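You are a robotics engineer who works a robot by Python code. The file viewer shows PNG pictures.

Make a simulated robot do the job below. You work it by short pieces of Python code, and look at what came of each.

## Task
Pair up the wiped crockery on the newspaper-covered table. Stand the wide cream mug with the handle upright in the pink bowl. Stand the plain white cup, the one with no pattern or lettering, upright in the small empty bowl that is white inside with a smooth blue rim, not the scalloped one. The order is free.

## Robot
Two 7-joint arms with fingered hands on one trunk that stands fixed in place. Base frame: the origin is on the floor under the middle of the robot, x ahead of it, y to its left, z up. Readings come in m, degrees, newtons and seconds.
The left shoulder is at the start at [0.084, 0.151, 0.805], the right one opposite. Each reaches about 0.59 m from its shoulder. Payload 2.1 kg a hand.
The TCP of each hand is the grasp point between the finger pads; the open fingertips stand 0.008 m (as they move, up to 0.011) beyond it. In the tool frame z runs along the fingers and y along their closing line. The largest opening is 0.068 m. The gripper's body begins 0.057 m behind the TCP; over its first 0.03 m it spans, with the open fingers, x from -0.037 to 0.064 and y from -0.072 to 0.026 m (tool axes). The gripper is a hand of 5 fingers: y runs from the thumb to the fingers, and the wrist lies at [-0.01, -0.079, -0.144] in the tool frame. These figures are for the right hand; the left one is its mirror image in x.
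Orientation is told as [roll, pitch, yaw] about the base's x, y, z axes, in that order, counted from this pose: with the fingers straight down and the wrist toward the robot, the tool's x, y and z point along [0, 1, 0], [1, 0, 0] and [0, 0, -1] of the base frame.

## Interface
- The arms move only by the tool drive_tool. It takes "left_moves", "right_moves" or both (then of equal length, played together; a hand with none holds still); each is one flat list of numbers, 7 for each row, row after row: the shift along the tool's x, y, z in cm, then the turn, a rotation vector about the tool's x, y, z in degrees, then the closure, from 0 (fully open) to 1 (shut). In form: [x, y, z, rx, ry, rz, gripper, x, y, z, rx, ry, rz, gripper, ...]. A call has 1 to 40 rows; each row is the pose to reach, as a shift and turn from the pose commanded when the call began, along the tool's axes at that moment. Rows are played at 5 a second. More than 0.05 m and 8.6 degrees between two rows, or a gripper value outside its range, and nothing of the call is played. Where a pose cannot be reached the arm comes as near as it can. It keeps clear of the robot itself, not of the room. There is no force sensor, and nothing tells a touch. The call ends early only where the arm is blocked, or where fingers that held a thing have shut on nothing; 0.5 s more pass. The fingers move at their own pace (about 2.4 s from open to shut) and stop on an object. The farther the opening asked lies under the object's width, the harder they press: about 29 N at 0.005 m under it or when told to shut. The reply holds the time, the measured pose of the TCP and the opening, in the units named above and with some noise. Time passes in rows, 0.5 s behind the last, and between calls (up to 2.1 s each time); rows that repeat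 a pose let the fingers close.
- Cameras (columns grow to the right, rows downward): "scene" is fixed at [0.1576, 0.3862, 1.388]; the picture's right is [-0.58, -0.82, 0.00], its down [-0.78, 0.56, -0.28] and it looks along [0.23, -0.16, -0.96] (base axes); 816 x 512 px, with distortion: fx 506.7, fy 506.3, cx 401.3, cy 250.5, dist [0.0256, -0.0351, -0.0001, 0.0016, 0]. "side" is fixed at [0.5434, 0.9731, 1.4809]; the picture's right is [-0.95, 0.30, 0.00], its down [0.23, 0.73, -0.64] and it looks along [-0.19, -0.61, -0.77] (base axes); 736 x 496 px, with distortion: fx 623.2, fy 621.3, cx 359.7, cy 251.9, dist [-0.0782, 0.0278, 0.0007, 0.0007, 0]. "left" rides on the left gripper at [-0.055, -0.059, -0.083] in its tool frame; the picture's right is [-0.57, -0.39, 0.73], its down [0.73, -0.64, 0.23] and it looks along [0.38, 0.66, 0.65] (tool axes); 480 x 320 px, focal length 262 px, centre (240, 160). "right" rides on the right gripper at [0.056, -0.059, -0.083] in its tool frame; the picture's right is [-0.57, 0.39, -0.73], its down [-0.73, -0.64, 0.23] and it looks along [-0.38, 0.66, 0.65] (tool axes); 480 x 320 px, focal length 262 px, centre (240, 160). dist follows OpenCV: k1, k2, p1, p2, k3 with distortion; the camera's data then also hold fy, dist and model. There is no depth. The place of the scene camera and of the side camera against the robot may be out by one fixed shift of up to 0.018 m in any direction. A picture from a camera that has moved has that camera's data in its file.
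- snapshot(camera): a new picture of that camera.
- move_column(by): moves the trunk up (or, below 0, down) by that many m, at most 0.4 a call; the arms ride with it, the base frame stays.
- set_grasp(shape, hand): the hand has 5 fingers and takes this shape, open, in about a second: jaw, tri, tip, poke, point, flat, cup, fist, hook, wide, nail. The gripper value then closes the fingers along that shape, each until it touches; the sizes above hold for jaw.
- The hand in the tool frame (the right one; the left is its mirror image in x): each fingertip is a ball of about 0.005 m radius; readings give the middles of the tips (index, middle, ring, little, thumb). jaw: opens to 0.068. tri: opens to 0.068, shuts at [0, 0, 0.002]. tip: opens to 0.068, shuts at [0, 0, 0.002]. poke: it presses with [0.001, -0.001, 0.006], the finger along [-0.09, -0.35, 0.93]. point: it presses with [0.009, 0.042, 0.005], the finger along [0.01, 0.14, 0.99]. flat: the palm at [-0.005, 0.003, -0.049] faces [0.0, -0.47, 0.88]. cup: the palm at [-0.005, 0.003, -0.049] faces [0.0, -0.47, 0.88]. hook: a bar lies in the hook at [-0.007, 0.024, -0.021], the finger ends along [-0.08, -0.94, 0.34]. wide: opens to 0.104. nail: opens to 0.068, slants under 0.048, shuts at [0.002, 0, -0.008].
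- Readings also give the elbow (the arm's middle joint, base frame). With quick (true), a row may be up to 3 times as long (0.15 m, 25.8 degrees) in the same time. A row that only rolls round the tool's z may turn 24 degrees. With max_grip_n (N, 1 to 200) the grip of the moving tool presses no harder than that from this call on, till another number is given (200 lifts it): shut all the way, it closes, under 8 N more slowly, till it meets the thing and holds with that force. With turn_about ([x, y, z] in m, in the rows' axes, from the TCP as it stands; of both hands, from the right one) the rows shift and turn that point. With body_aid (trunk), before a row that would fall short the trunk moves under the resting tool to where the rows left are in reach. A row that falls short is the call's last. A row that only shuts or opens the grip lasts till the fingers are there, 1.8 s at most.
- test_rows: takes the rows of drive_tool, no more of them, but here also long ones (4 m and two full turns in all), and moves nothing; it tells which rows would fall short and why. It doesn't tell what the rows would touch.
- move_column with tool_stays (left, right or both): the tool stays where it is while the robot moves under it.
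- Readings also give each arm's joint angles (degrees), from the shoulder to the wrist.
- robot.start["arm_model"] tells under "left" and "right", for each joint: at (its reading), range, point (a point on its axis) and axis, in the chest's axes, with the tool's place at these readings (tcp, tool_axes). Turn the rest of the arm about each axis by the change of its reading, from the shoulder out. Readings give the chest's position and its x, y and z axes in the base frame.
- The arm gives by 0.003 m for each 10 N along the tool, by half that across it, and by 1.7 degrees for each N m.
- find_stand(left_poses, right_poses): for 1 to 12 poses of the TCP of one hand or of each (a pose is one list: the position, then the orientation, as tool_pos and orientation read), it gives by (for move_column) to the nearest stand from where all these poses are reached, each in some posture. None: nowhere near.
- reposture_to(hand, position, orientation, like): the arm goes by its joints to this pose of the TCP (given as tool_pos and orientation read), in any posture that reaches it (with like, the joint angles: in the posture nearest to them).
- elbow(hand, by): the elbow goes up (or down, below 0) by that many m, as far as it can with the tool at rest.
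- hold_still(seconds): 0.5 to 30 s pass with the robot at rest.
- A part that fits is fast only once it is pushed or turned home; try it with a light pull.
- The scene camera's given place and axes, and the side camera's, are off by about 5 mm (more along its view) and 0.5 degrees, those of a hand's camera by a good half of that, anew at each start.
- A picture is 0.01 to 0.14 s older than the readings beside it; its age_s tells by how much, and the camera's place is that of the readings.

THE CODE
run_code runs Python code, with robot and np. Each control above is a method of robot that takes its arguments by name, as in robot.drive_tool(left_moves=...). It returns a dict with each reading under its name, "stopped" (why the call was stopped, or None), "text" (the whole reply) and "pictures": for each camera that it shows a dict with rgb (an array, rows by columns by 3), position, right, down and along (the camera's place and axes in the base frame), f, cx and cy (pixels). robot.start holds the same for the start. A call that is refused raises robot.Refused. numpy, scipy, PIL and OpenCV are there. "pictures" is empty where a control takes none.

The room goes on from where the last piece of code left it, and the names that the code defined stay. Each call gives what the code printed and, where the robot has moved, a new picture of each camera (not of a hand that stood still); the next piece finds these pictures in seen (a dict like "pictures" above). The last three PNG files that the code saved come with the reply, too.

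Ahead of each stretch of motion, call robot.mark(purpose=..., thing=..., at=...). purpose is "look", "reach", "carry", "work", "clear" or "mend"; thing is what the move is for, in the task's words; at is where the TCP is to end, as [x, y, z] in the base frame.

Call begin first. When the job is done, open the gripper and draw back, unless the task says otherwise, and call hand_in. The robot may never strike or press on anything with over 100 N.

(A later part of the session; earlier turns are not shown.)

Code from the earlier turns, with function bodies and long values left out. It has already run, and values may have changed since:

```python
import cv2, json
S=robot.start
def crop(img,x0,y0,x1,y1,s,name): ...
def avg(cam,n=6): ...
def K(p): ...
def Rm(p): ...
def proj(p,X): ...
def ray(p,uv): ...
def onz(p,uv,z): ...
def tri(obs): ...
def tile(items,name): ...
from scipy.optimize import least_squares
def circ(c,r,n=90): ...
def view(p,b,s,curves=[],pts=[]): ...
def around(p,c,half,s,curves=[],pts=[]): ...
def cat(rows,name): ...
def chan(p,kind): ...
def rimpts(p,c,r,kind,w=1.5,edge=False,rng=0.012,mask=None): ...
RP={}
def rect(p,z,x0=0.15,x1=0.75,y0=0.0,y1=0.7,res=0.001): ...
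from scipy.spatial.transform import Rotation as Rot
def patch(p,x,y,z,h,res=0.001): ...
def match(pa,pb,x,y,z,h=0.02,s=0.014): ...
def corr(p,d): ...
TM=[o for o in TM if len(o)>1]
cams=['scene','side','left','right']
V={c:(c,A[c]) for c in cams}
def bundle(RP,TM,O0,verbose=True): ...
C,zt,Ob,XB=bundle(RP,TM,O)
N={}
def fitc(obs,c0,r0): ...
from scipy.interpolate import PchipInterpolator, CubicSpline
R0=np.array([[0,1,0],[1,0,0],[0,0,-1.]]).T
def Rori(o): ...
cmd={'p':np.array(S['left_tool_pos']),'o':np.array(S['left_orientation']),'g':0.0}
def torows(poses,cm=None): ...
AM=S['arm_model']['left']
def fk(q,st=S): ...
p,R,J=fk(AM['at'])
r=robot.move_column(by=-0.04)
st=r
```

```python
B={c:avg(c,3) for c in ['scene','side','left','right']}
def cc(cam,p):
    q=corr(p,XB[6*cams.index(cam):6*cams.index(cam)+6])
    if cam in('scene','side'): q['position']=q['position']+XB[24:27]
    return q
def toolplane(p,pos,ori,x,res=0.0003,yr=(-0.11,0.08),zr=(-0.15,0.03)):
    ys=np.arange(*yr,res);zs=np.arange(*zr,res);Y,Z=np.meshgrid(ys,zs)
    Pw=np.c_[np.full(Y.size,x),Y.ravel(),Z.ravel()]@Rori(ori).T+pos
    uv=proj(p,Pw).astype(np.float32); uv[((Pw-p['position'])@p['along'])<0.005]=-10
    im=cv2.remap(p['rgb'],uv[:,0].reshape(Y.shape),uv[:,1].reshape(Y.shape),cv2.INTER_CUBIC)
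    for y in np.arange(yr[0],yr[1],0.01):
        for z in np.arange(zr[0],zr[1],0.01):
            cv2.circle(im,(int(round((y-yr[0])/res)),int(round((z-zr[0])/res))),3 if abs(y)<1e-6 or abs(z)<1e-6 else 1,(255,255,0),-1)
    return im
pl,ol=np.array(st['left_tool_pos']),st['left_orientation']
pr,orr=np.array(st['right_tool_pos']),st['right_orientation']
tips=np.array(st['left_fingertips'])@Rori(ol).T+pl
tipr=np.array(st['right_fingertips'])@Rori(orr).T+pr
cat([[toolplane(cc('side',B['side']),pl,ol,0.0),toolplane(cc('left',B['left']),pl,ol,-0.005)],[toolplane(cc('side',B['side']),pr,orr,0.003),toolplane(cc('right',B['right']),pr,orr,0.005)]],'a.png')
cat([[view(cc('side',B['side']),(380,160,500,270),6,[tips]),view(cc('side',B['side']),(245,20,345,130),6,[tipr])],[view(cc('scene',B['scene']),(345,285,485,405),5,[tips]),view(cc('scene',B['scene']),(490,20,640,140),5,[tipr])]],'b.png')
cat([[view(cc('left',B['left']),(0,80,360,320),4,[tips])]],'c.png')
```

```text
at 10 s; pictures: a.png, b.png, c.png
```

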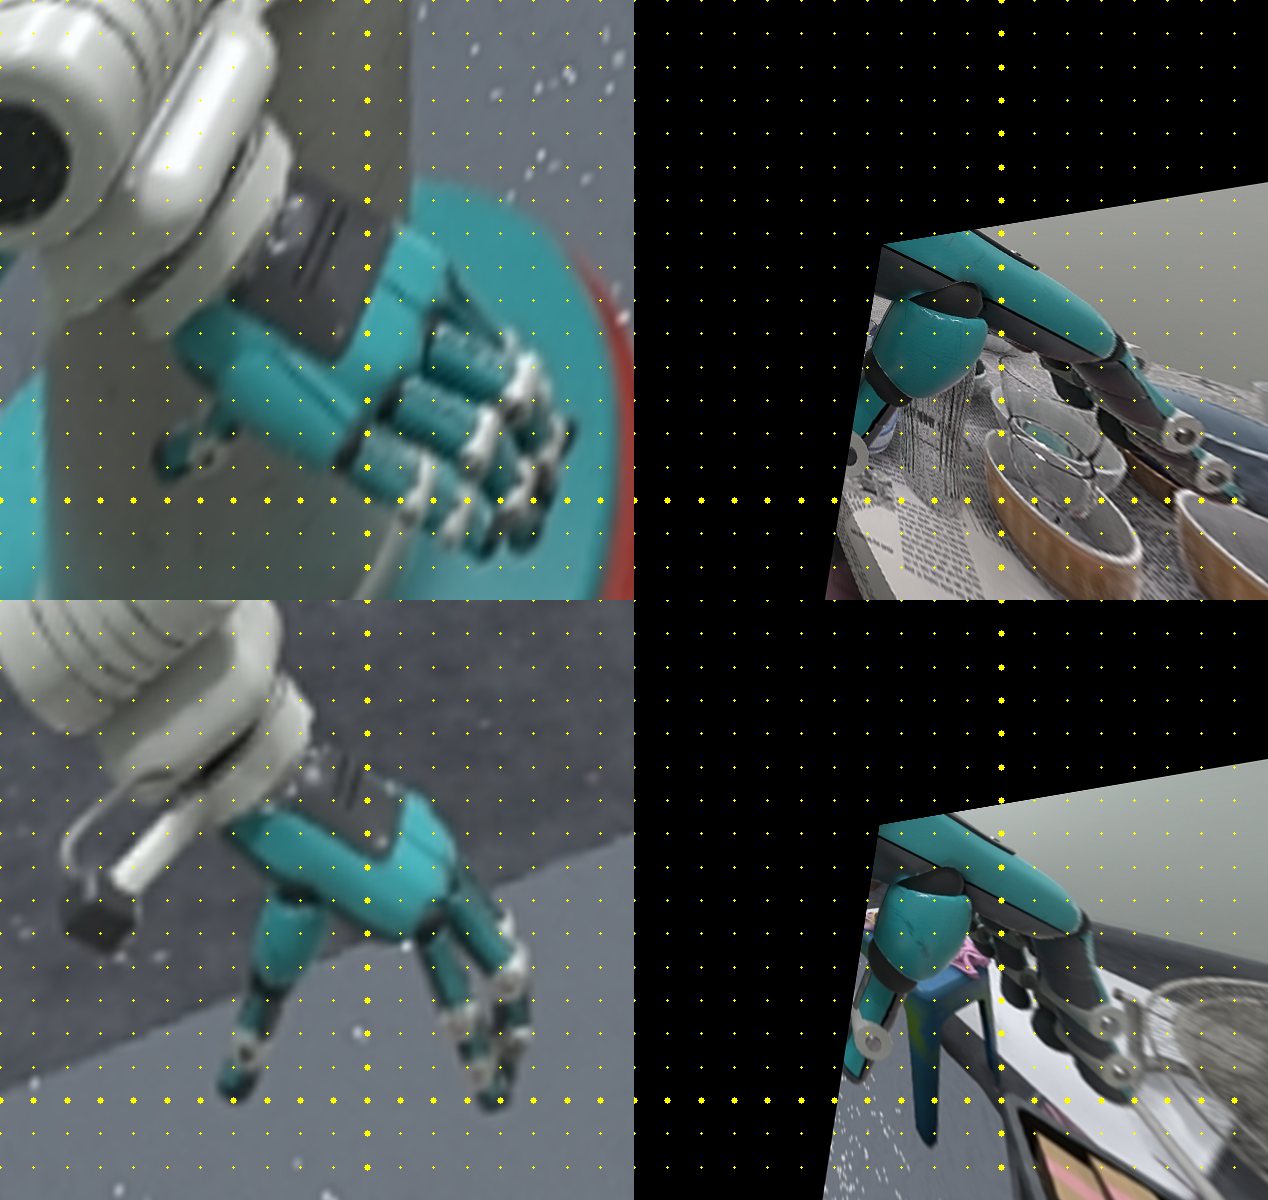

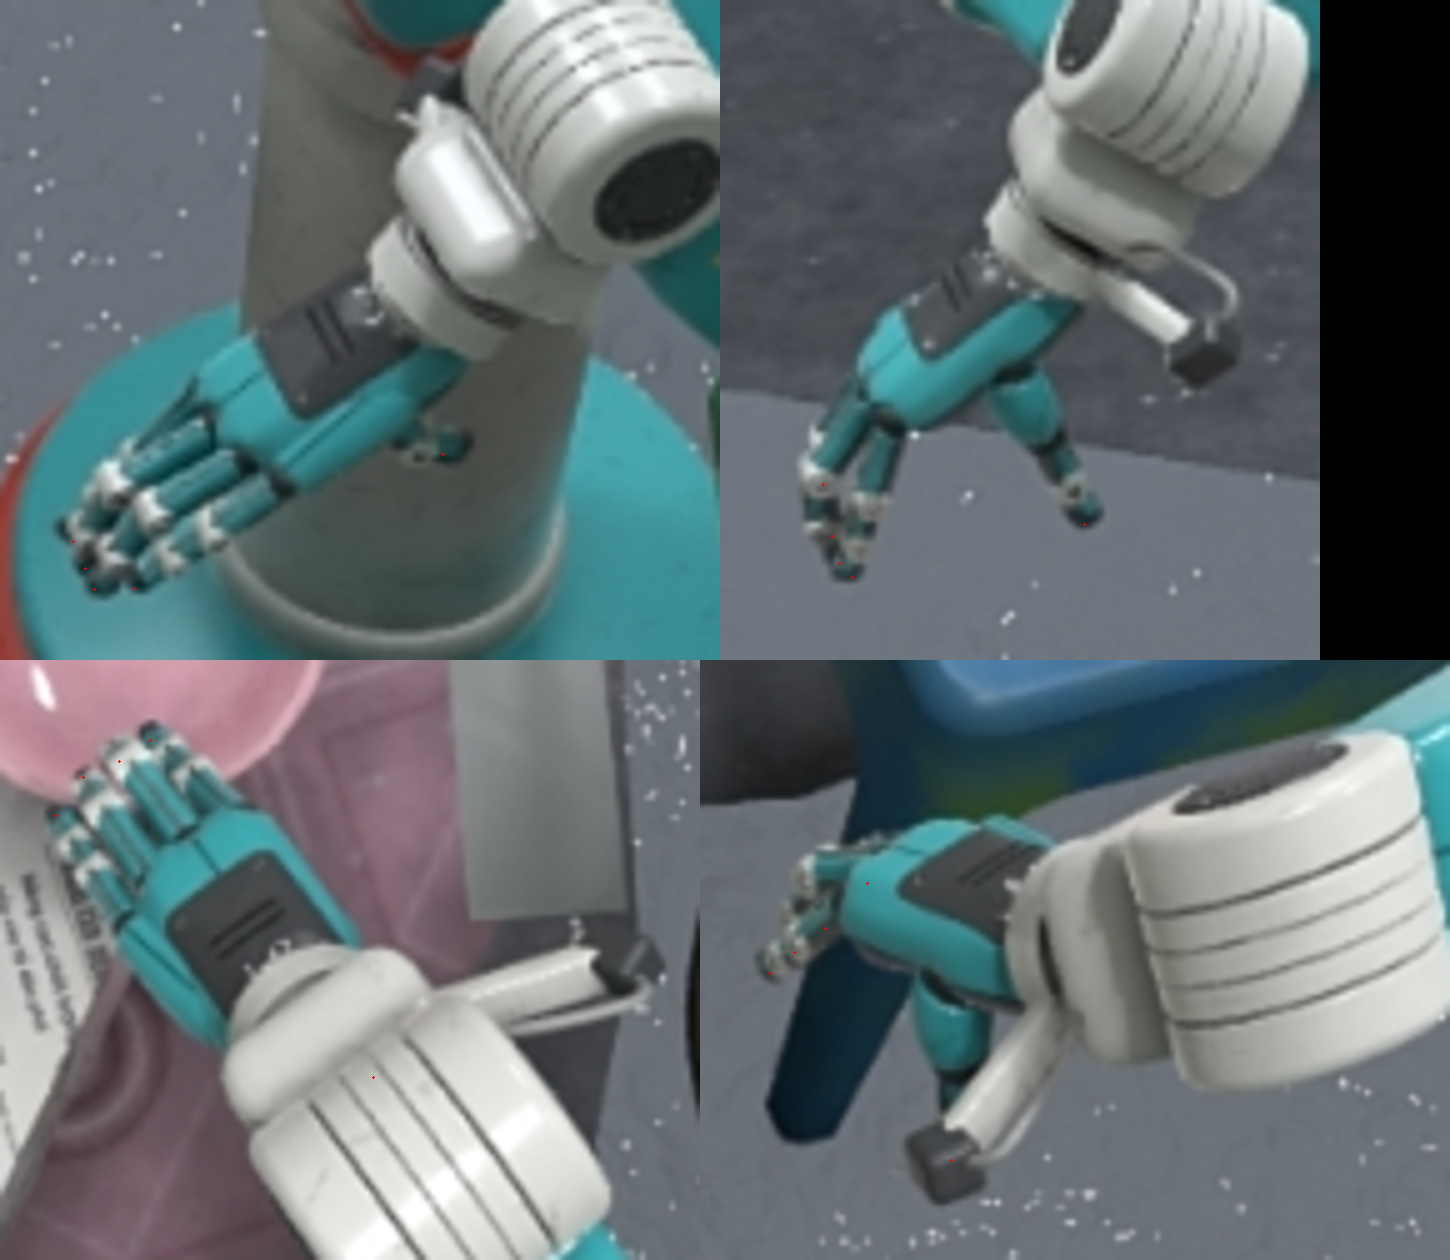

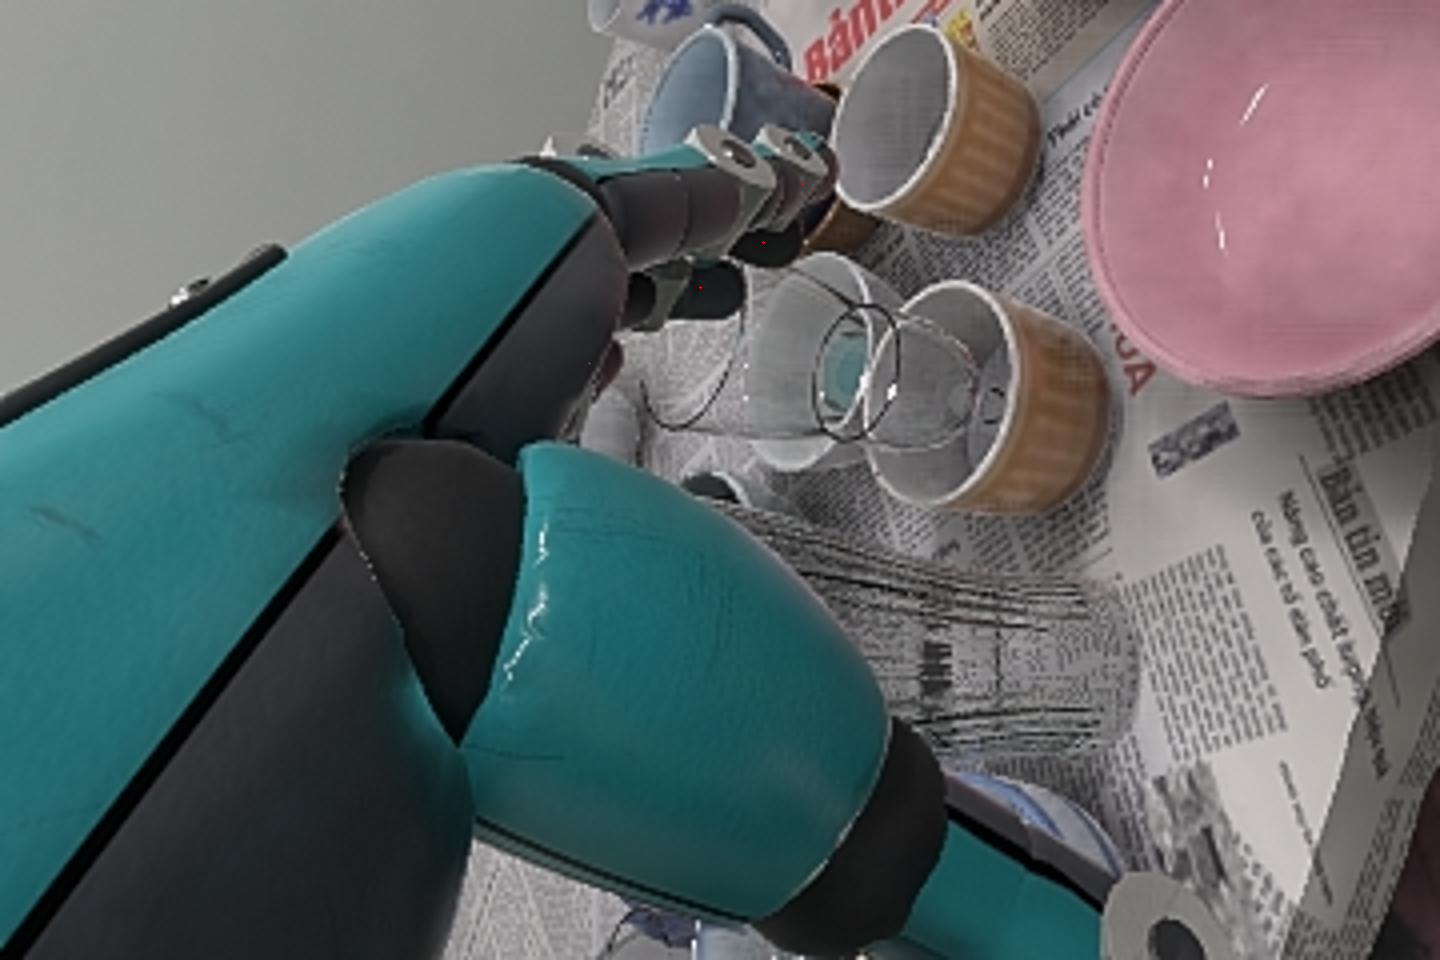

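```python
def read(n=4):
    rs=[robot.snapshot(camera='left') for i in range(n)]
    out={k:np.mean([r[k] for r in rs],0) for k in ['left_tool_pos','left_orientation','left_finger_gap','left_fingertips','left_joint angles','left_elbow','chest position','chest axes'] if k in rs[0]}
    p=dict(rs[-1]['pictures']['left'])
    for k in ['position','right','down','along']: p[k]=np.mean([r['pictures']['left'][k] for r in rs],0)
    p['rgb']=np.mean([r['pictures']['left']['rgb'] for r in rs],0).astype(np.uint8)
    return out,p
def path(wps,v=0.13,nmin=3):
    W=np.array([np.r_[cmd['p'],cmd['o'],cmd['g']]]+[list(w) for w in wps],float)
    d=np.maximum(np.linalg.norm(np.diff(W[:,:3],axis=0),axis=1),np.abs(np.diff(W[:,3:6],axis=0)).max(1)*0.004)+1e-6
    s=np.r_[0,np.cumsum(d)]; f=PchipInterpolator(s,W)
    n=max(nmin,int(np.ceil(s[-1]/v*5))); u=np.arange(1,n+1)/n
    return f(s[-1]*(0.5-0.5*np.cos(np.pi*u)))
def go(poses,**kw):
    global st
    rows=torows(poses); t=robot.test_rows(left_moves=rows)['text']
    if 'every row is in reach' not in t: print('NOT MOVED',t); return None
    st=robot.drive_tool(left_moves=rows,**kw); q=np.array(poses[-1],float)
    cmd.update(p=q[:3].copy(),o=q[3:6].copy(),g=q[6])
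    print('stopped',st['stopped'],'| cmd',q,'\n pos',st['left_tool_pos'],st['left_orientation'],'gap',st['left_finger_gap'],'\n tips',st['left_fingertips'],'\n q',st['left_joint angles'],'elbow',st['left_elbow'],'chest',st['chest position'])
    return st
m,pB=read(); print(m)
if 'left_tool_pos' in m: cmd.update(p=m['left_tool_pos'],o=m['left_orientation'],g=0.0)
else: cmd.update(p=np.array(st['left_tool_pos']),o=np.array(st['left_orientation']),g=0.0)
B['left']=pB
oc=[0,-4,10]; cc0=Ob['cup']
tc=np.r_[cc0[:2],0.56]-0.003*Rori(oc)[:,0]
robot.mark(purpose="reach",thing="plain white cup",at=[float(tc[0]),float(tc[1]),0.51])
go(path([[0.37,0.26,0.615,0,-3,7,0.08],[*tc,*oc,0.12]]));
```

```text
{}
stopped None | cmd [ 0.4401  0.2179  0.56    0.     -4.     10.      0.12  ] 
 pos [0.4396, 0.2167, 0.5606] [0.0, -4.1, 9.8] gap 0.0867 
 tips [[-0.0039, 0.0497, -0.0044], [0.0071, 0.0514, -0.0038], [0.0182, 0.0501, -0.0068], [0.0293, 0.0462, -0.0188], [-0.0007, -0.051, -0.0058]] 
 q [-41.8, 124.8, 33.8, 114.4, 39.6, -45.4, 95.7] elbow [0.2214, 0.3222, 0.8131] chest [0.0764, 0.0001, 0.7723]
at 17 s; pictures: scene, left, side
```

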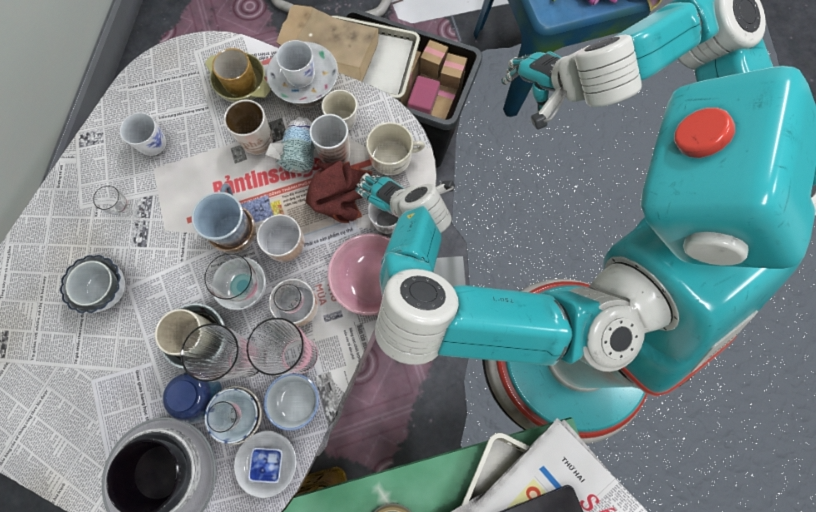

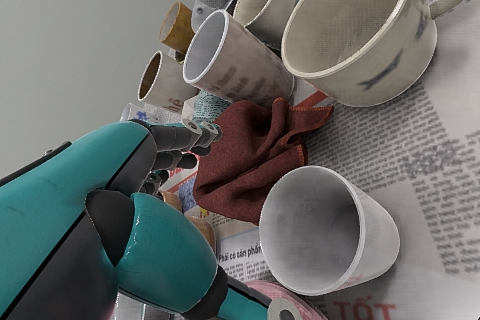

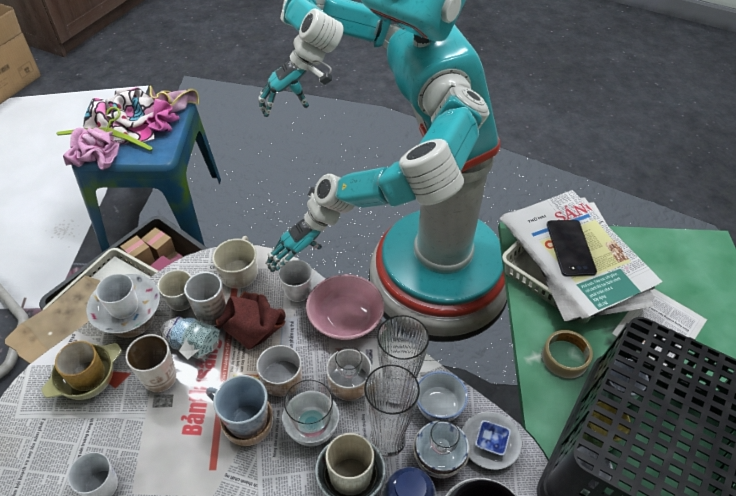

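```python
m,p2=read()
V['l2']=('left',p2); V['l1']=('left',B['left']); V['r1']=('right',B['right'])
for n in ['letter','ram1','ram2','smallcream','glass1']: Ob[n]=N[n]
def addrim(o,v,kind='bright',w=1.6,edge=False,rng=0.004):
    RP[o,v]=rimpts(cc(*V[v]),Ob[o][:3],Ob[o][3]+0.001,kind,w=w,edge=edge,rng=rng)
addrim('cup','l2',w=2.5);addrim('mug','l2',w=3);addrim('letter','l2',w=2);addrim('cup','l1');addrim('pink','l1','pink',edge=True);addrim('mug','r1',w=2.5)
for v in ['scene','side']:
    for o in ['letter','ram1']: addrim(o,v)
    addrim('glass1',v,'dark')
for v in ['left','l1']: addrim('ram1',v)
C,zt,Ob2,XB=bundle(RP,TM,{k:(v[:3],v[3]) for k,v in Ob.items()}); Ob.update(Ob2)
cat([[view(C['l2'],(170,0,480,320),4,[circ(Ob[o][:3],Ob[o][3]) for o in ['cup','mug','letter']]+[circ([*Ob['cup'][:2],zt+0.004],0.024),circ([*Ob['mug'][:2],zt+0.004],0.036)],np.vstack([RP[o,'l2'] for o in ['cup','mug','letter']]))]],'a.png')
print(p2['position'],st['pictures']['left']['position'] if st['pictures'] else None)
```

```text
cost 104.36255994038713 1777 table 0.4486983483482597 0.0018380985624319827 shift [ 0.0004 -0.0025 -0.0053]
scene [ 1.9858 -2.2017  4.9609] [-0.2334 -0.1842 -0.2261]
side [ 1.7205  1.5756 -5.0192] [-0.1153 -0.0341 -0.1678]
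left [ 1.5694  1.8627 -1.8541] [-0.1212  0.4654 -0.2393]
right [ 1.5885 -0.4751 -2.1444] [ 0.0022 -0.1043  0.1123]
blue [0.2574 0.5389 0.4947 0.0432] [0.0015 0.0014 0.002  0.0002]
cup [0.4381 0.2202 0.5179 0.032 ] [0.0014 0.0013 0.0016 0.0001]
glass1 [0.3199 0.492  0.6401 0.0398] [0.0014 0.0014 0.0019 0.0002]
letter [0.6147 0.2243 0.5483 0.0335] [0.0014 0.0013 0.0016 0.0001]
mug [0.5453 0.1381 0.5165 0.0424] [0.0015 0.0013 0.0017 0.0002]
pink [0.3635 0.3084 0.4957 0.0751] [0.0014 0.0013 0.0017 0.0002]
ram1 [0.5138 0.4032 0.5072 0.0381] [0.0014 0.0013 0.0017 0.0001]
[0.3859 0.1525 0.6377] None
at 17 s; pictures: a.png
```

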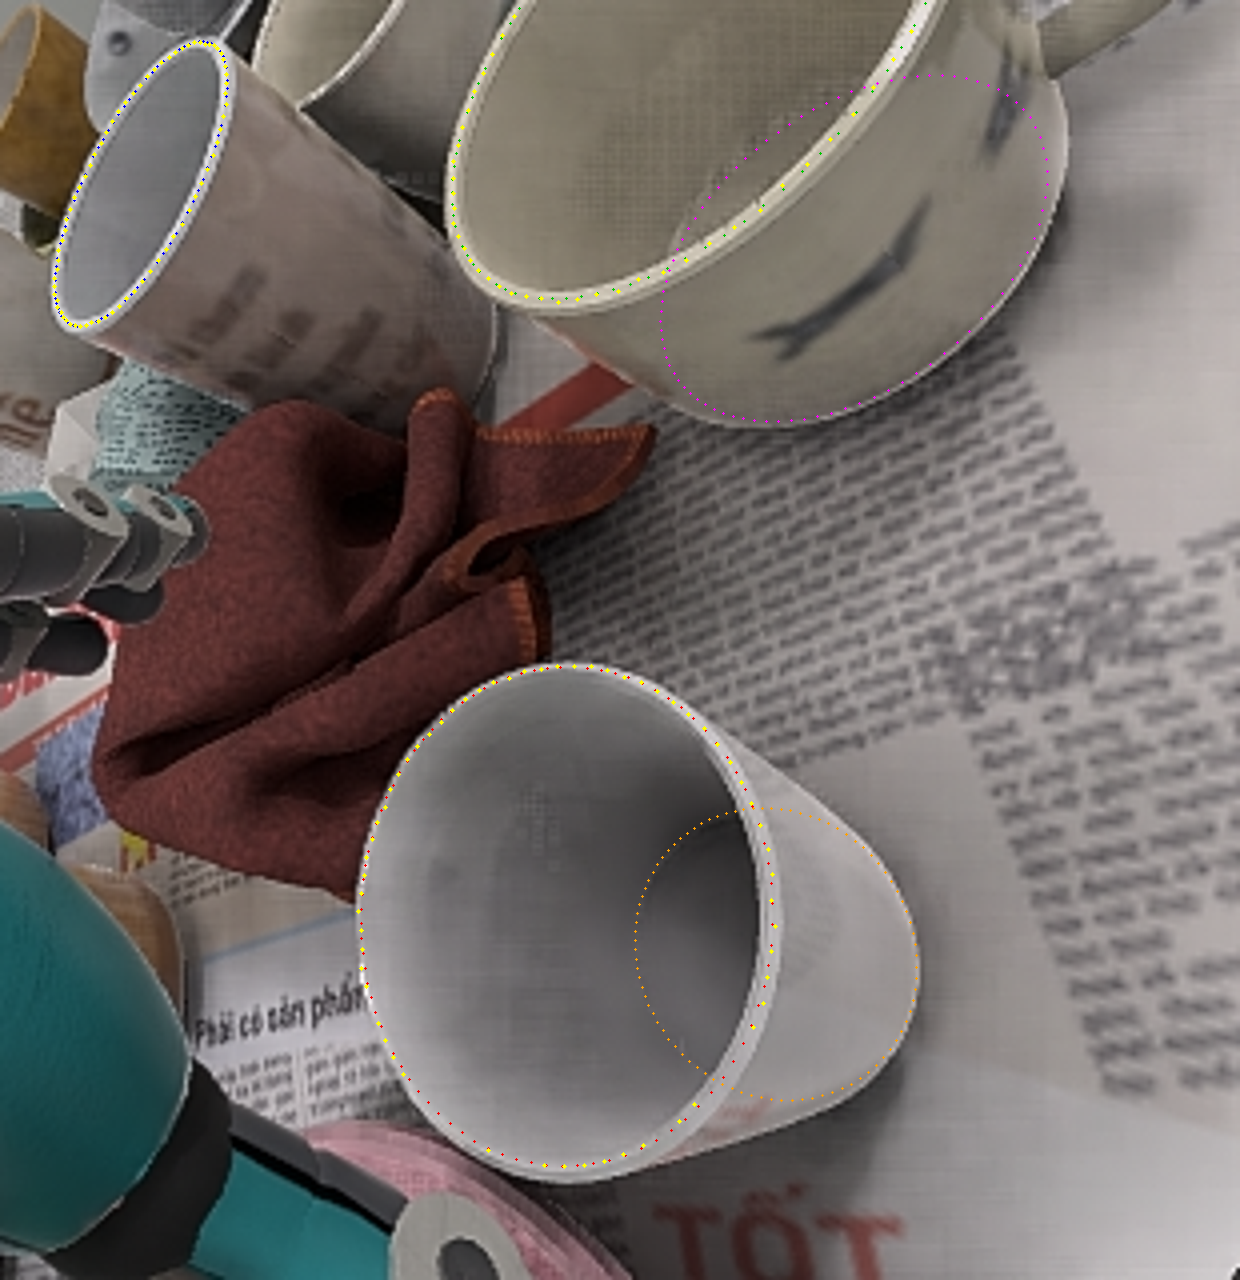

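```python
tc=np.r_[Ob['cup'][:2],0.508]-0.003*Rori(oc)[:,0]+[0.0003,0.0007,0]
ps=list(path([[*tc,*oc,0.17]],v=0.055))+[[*tc,*oc,1.0]]*2
go(ps,max_grip_n=10);
```

```text
stopped None | cmd [ 0.4389  0.218   0.508   0.     -4.     10.      1.    ] 
 pos [0.4386, 0.2157, 0.5073] [0.0, -4.1, 9.8] gap 0.0577 
 tips [[-0.0041, 0.0361, 0.0024], [0.0079, 0.0347, 0.0016], [0.0183, 0.0329, 0.0003], [0.0279, 0.0316, -0.009], [-0.0013, -0.0335, 0.0019]] 
 q [-56.2, 127.1, 37.0, 108.7, 26.6, -43.8, 105.7] elbow [0.2394, 0.3163, 0.7815] chest [0.0764, 0.0001, 0.7723]
at 21 s; pictures: scene, left, side
```

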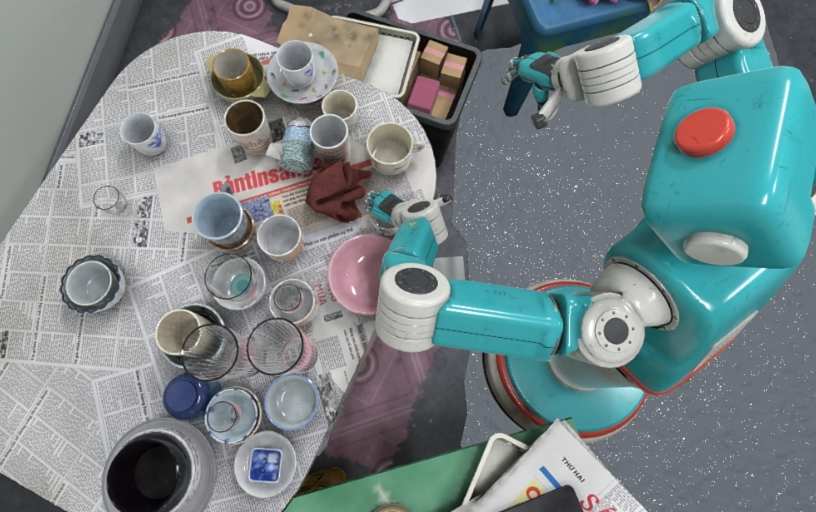

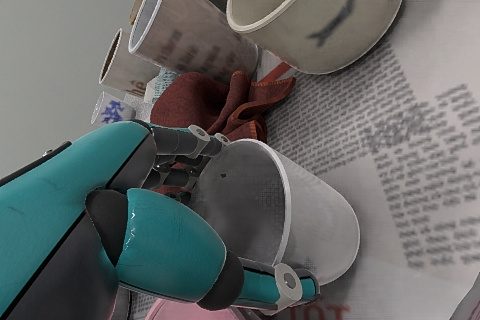

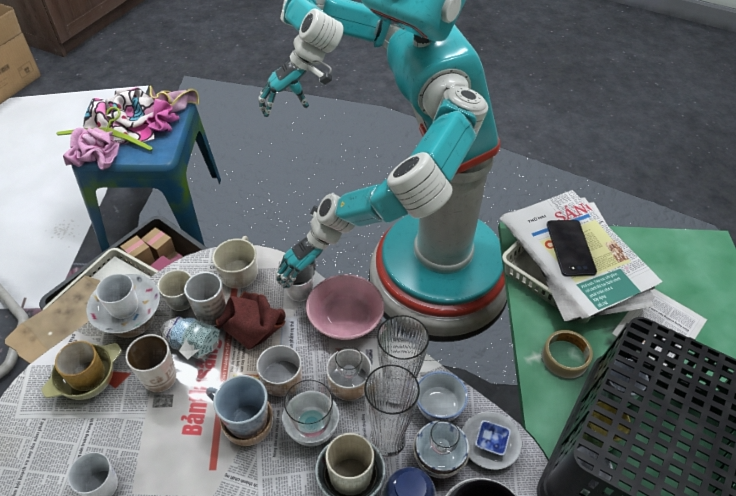

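```python
m,p3=read(); c3=cc('left',p3); s3=avg('side',3)
cu=Ob['cup']
cur=[circ(cu[:3],cu[3]),circ([*cu[:2],zt+0.004],0.024),circ(Ob['mug'][:3],Ob['mug'][3]),circ(Ob['letter'][:3],Ob['letter'][3])]
tips=np.array(st['left_fingertips'])@Rori(st['left_orientation']).T+st['left_tool_pos']
cat([[view(c3,(120,0,380,320),4,cur+[tips]),view(cc('side',s3),(265,240,325,310),8,cur+[tips])]],'a.png')
```

```text
at 21 s; pictures: a.png
```

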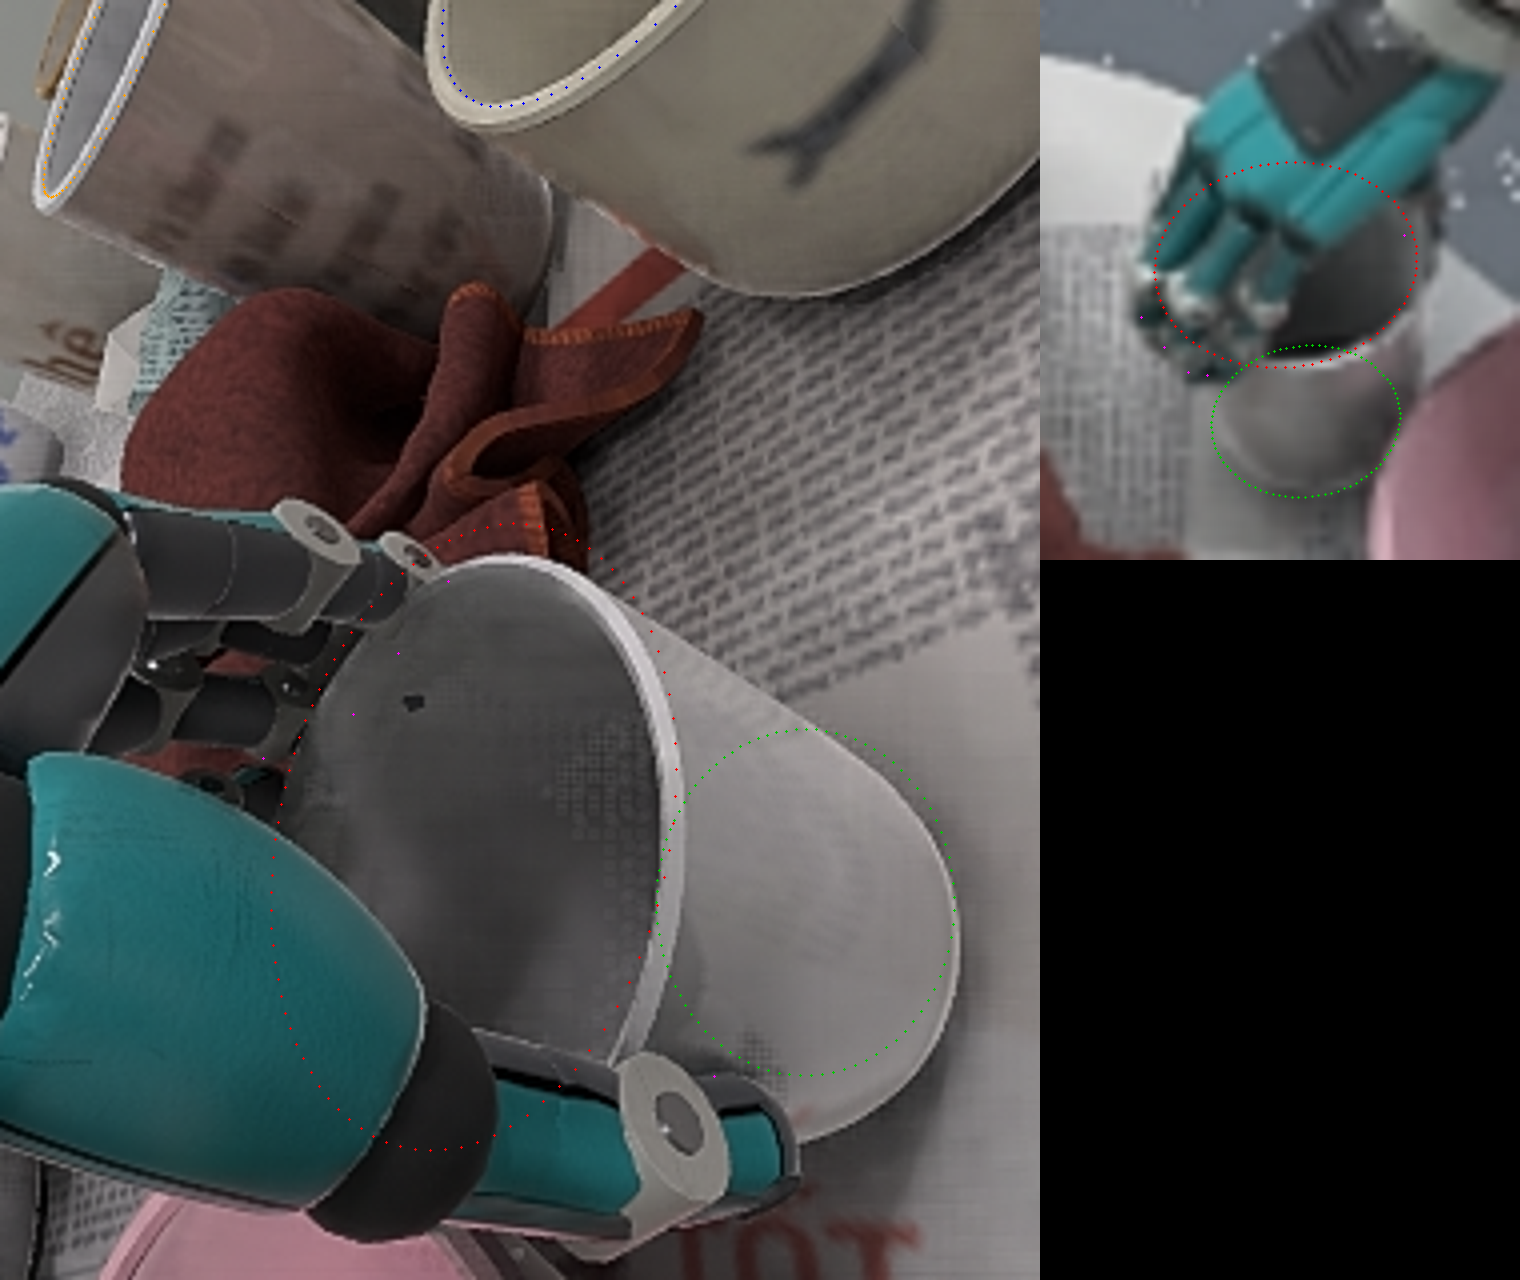

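```python
robot.mark(purpose="carry",thing="plain white cup",at=[0.258,0.537,0.515])
go(path([[tc[0],tc[1],0.545,*oc,1.0],[tc[0]-0.012,tc[1]+0.008,0.58,0,-4,11,1.0]],v=0.06));
m,p4=read(); c4=cc('left',p4); s4=avg('side',3); sc4=avg('scene',3)
cat([[view(c3,(150,100,380,320),3),view(c4,(150,100,380,320),3)],[around(cc('side',s4),cmd['p'],45,7),around(cc('scene',sc4),cmd['p'],45,7)]],'a.png')
```

```text
stopped None | cmd [ 0.4269  0.226   0.58    0.     -4.     11.      1.    ] 
 pos [0.4251, 0.2252, 0.5792] [-0.1, -4.0, 10.6] gap 0.0599 
 tips [[-0.0045, 0.0351, 0.0036], [0.0075, 0.0336, 0.0034], [0.0187, 0.0333, 0.001], [0.0279, 0.0316, -0.009], [0.0017, -0.0343, 0.0023]] 
 q [-33.5, 120.5, 29.7, 119.7, 42.8, -47.3, 92.3] elbow [0.2025, 0.3316, 0.823] chest [0.0759, 0.0007, 0.7725]
at 22 s; pictures: scene, left, side, a.png
```

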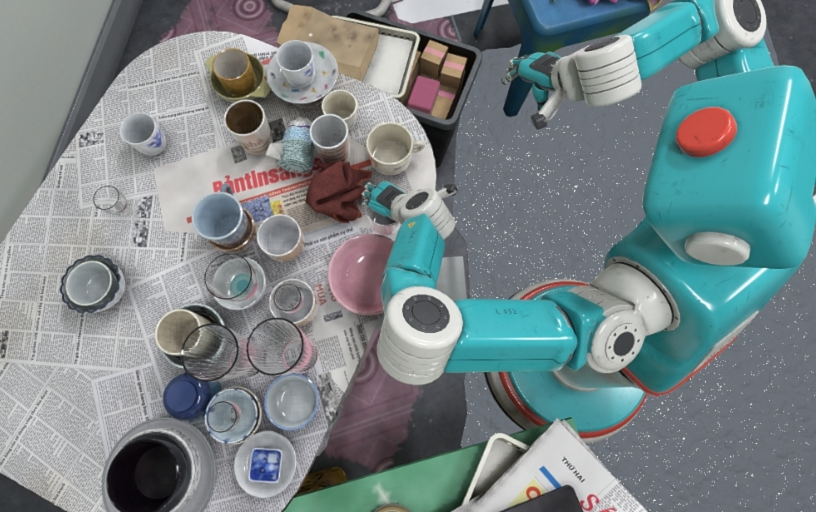

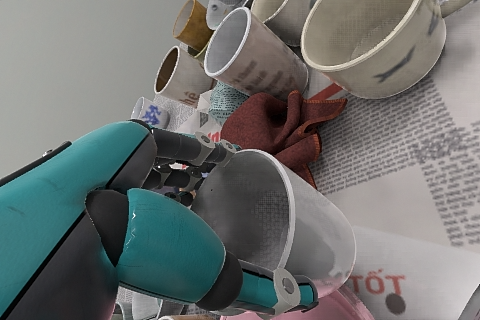

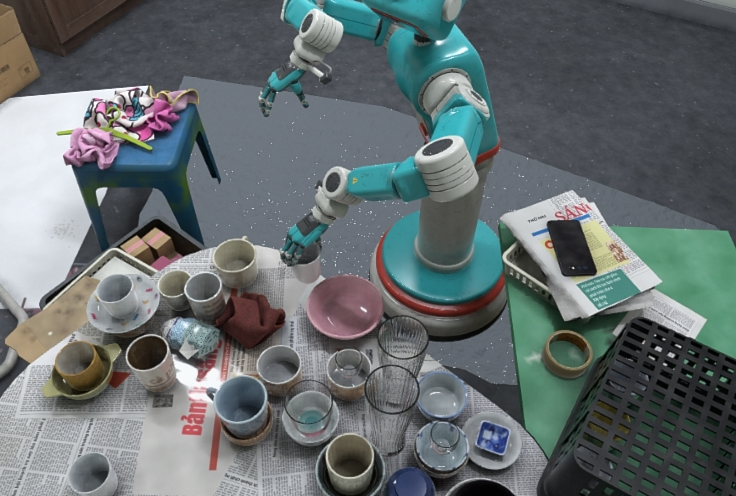

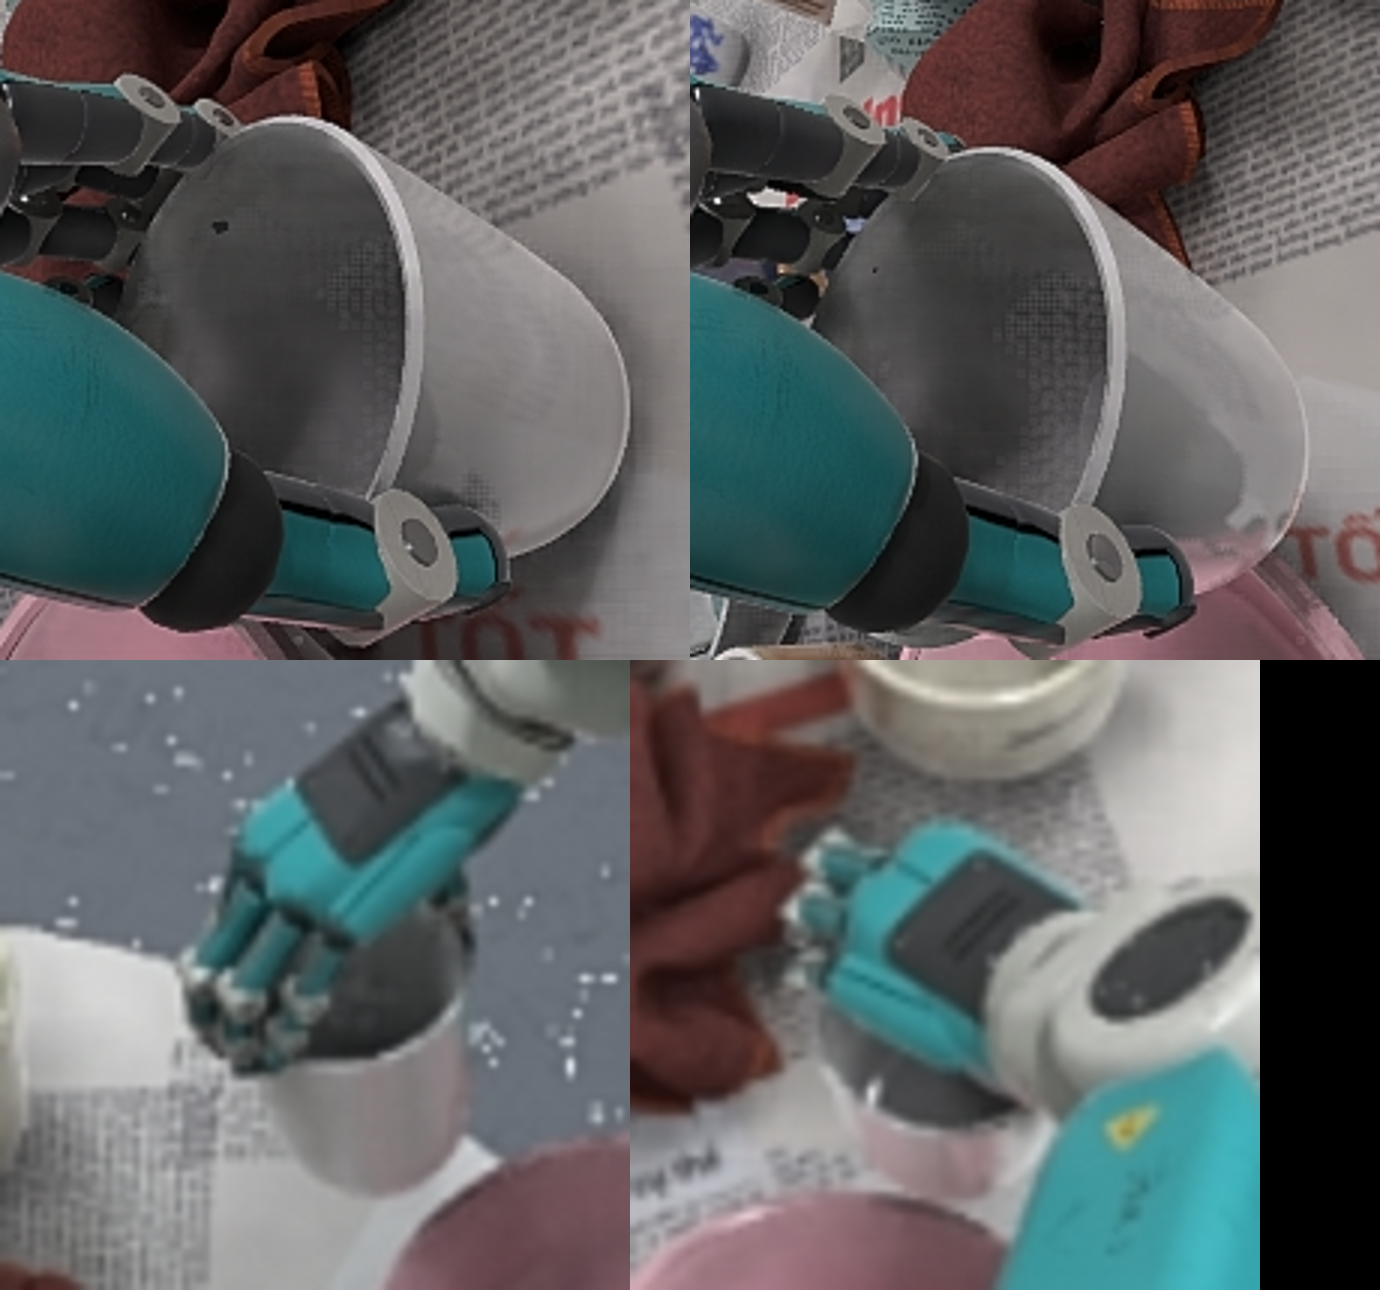

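```python
def px(pts,b,s,off=(0,0)): return (np.array(pts,float)-off)/s+np.array(b)-0.5
def silres(p,q,top,ax,prof):
    # prof: (depth below the rim, radius); signed miss of each ray to the solid of revolution
    d=ray(p,q); hs=np.linspace(prof[0][0],prof[-1][0],80); rs=PchipInterpolator(*np.array(prof).T)(hs); out=[]
    Cn=top-hs[:,None]*ax
    for di in d:
        t=((Cn-p['position'])@ax)/(di@ax); W=p['position']+t[:,None]*di
        e=np.linalg.norm(W-Cn,axis=1)-rs; k=e.argmin(); out.append(e[k]/t[k]*p['f'])
    return np.array(out)
def rimres(p,q,top,ax,r):
    d=ray(p,q); t=((top-p['position'])@ax)/(d@ax); W=p['position']+t[:,None]*d
    return (np.linalg.norm(W-top,axis=1)-r)/t*p['f']
Z=np.array([0,0,1.])
q2=px([(730,740),(800,785),(860,835),(900,890),(919,965),(905,1035),(860,1090),(800,1120),(700,1155)],(170,0),4)
H=Ob['cup'][2]-zt
mk=lambda x:[(0.001,0.0332),(0.03,x[0]),(H-0.012,x[1]),(H-0.005,x[2]),(H,0.019)]
s=least_squares(lambda x:np.r_[silres(C['l2'],q2,Ob['cup'][:3],Z,mk(x)),(x-[0.0295,0.0265,0.024])/0.002],[0.0295,0.0265,0.024],x_scale=0.001); cprof=mk(s.x); print(cprof,s.fun)
def axv(x): a=np.r_[x[3],x[4],1.]; return a/np.linalg.norm(a)
def fitpose(p,qr,qs,top0,r,prof):
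    s=least_squares(lambda x:np.r_[rimres(p,qr,x[:3],axv(x),r),silres(p,qs,x[:3],axv(x),prof)],np.r_[top0,0,0],x_scale=[1e-3]*3+[.02]*2,loss='soft_l1')
    return s.x[:3],axv(s.x),np.sqrt(np.mean(s.fun**2))
def ring(top,ax,h,r,n=90):
    u=np.cross(ax,[0,1,0]);u/=np.linalg.norm(u);v=np.cross(ax,u);a=np.linspace(0,2*np.pi,n,endpoint=False)
    return top-h*ax+r*(np.cos(a)[:,None]*u+np.sin(a)[:,None]*v)
qr=px([(960,158),(995,152),(1030,163),(1060,190),(1090,237),(1110,290),(1118,350),(1113,410),(1098,465),(1084,500),(905,199),(860,258)],(150,100),3,(690,0))
qs=px([(1100,205),(1180,260),(1250,315),(1290,370),(1308,440),(1298,505),(1260,560),(1200,593)],(150,100),3,(690,0))
top,ax,e=fitpose(c4,qr,qs,cmd['p']+[0,0,0.01],0.032,cprof)
def toolfromcam(p):
    # tool pose from the nominal hand-camera pose of this picture
    Rt=Rm(p).T@RCT; return p['position']-Rt@PCT,Rt
RCT=Rm(S['pictures']['left'])@Rori(S['left_orientation']); PCT=Rori(S['left_orientation']).T@(S['pictures']['left']['position']-S['left_tool_pos']); print(PCT)
tp,Rt=toolfromcam(p4); print('tool',tp,'top',top,'axis',ax,np.degrees(np.arccos(ax[2])),'err',e)
topT=Rt.T@(top-tp); axT=Rt.T@ax; print('in tool',topT,axT,'bottom',top-H*ax)
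cur=[ring(top,ax,0,0.032),ring(top,ax,*cprof[3])]
cat([[view(c4,(150,100,380,320),4,cur)],[around(cc('side',s4),cmd['p'],45,7,cur),around(cc('scene',sc4),cmd['p'],45,7,cur)]],'a.png')
```

```text
[(0.001, 0.0332), (0.03, np.float64(0.029875068788929357)), (np.float64(0.057178472114037274), np.float64(0.026702972846751705)), (np.float64(0.06417847211403727), np.float64(0.02437397901028571)), (np.float64(0.06917847211403727), 0.019)] [-1.5076 -0.2492 -0.3979 -0.2347  0.0063  0.2679  0.3106  0.2453  1.5008  0.1875  0.1015  0.187 ]
[-0.054  -0.0594 -0.084 ]
tool [0.4255 0.2248 0.5798] top [0.4193 0.2335 0.5866] axis [ 0.0419 -0.0424  0.9982] 3.418461168690092 err 1.2501701443743796
in tool [ 0.0096 -0.0041 -0.0072] [-0.0525  0.1009 -0.9935] bottom [0.4164 0.2364 0.5176]
at 22 s; pictures: a.png
```

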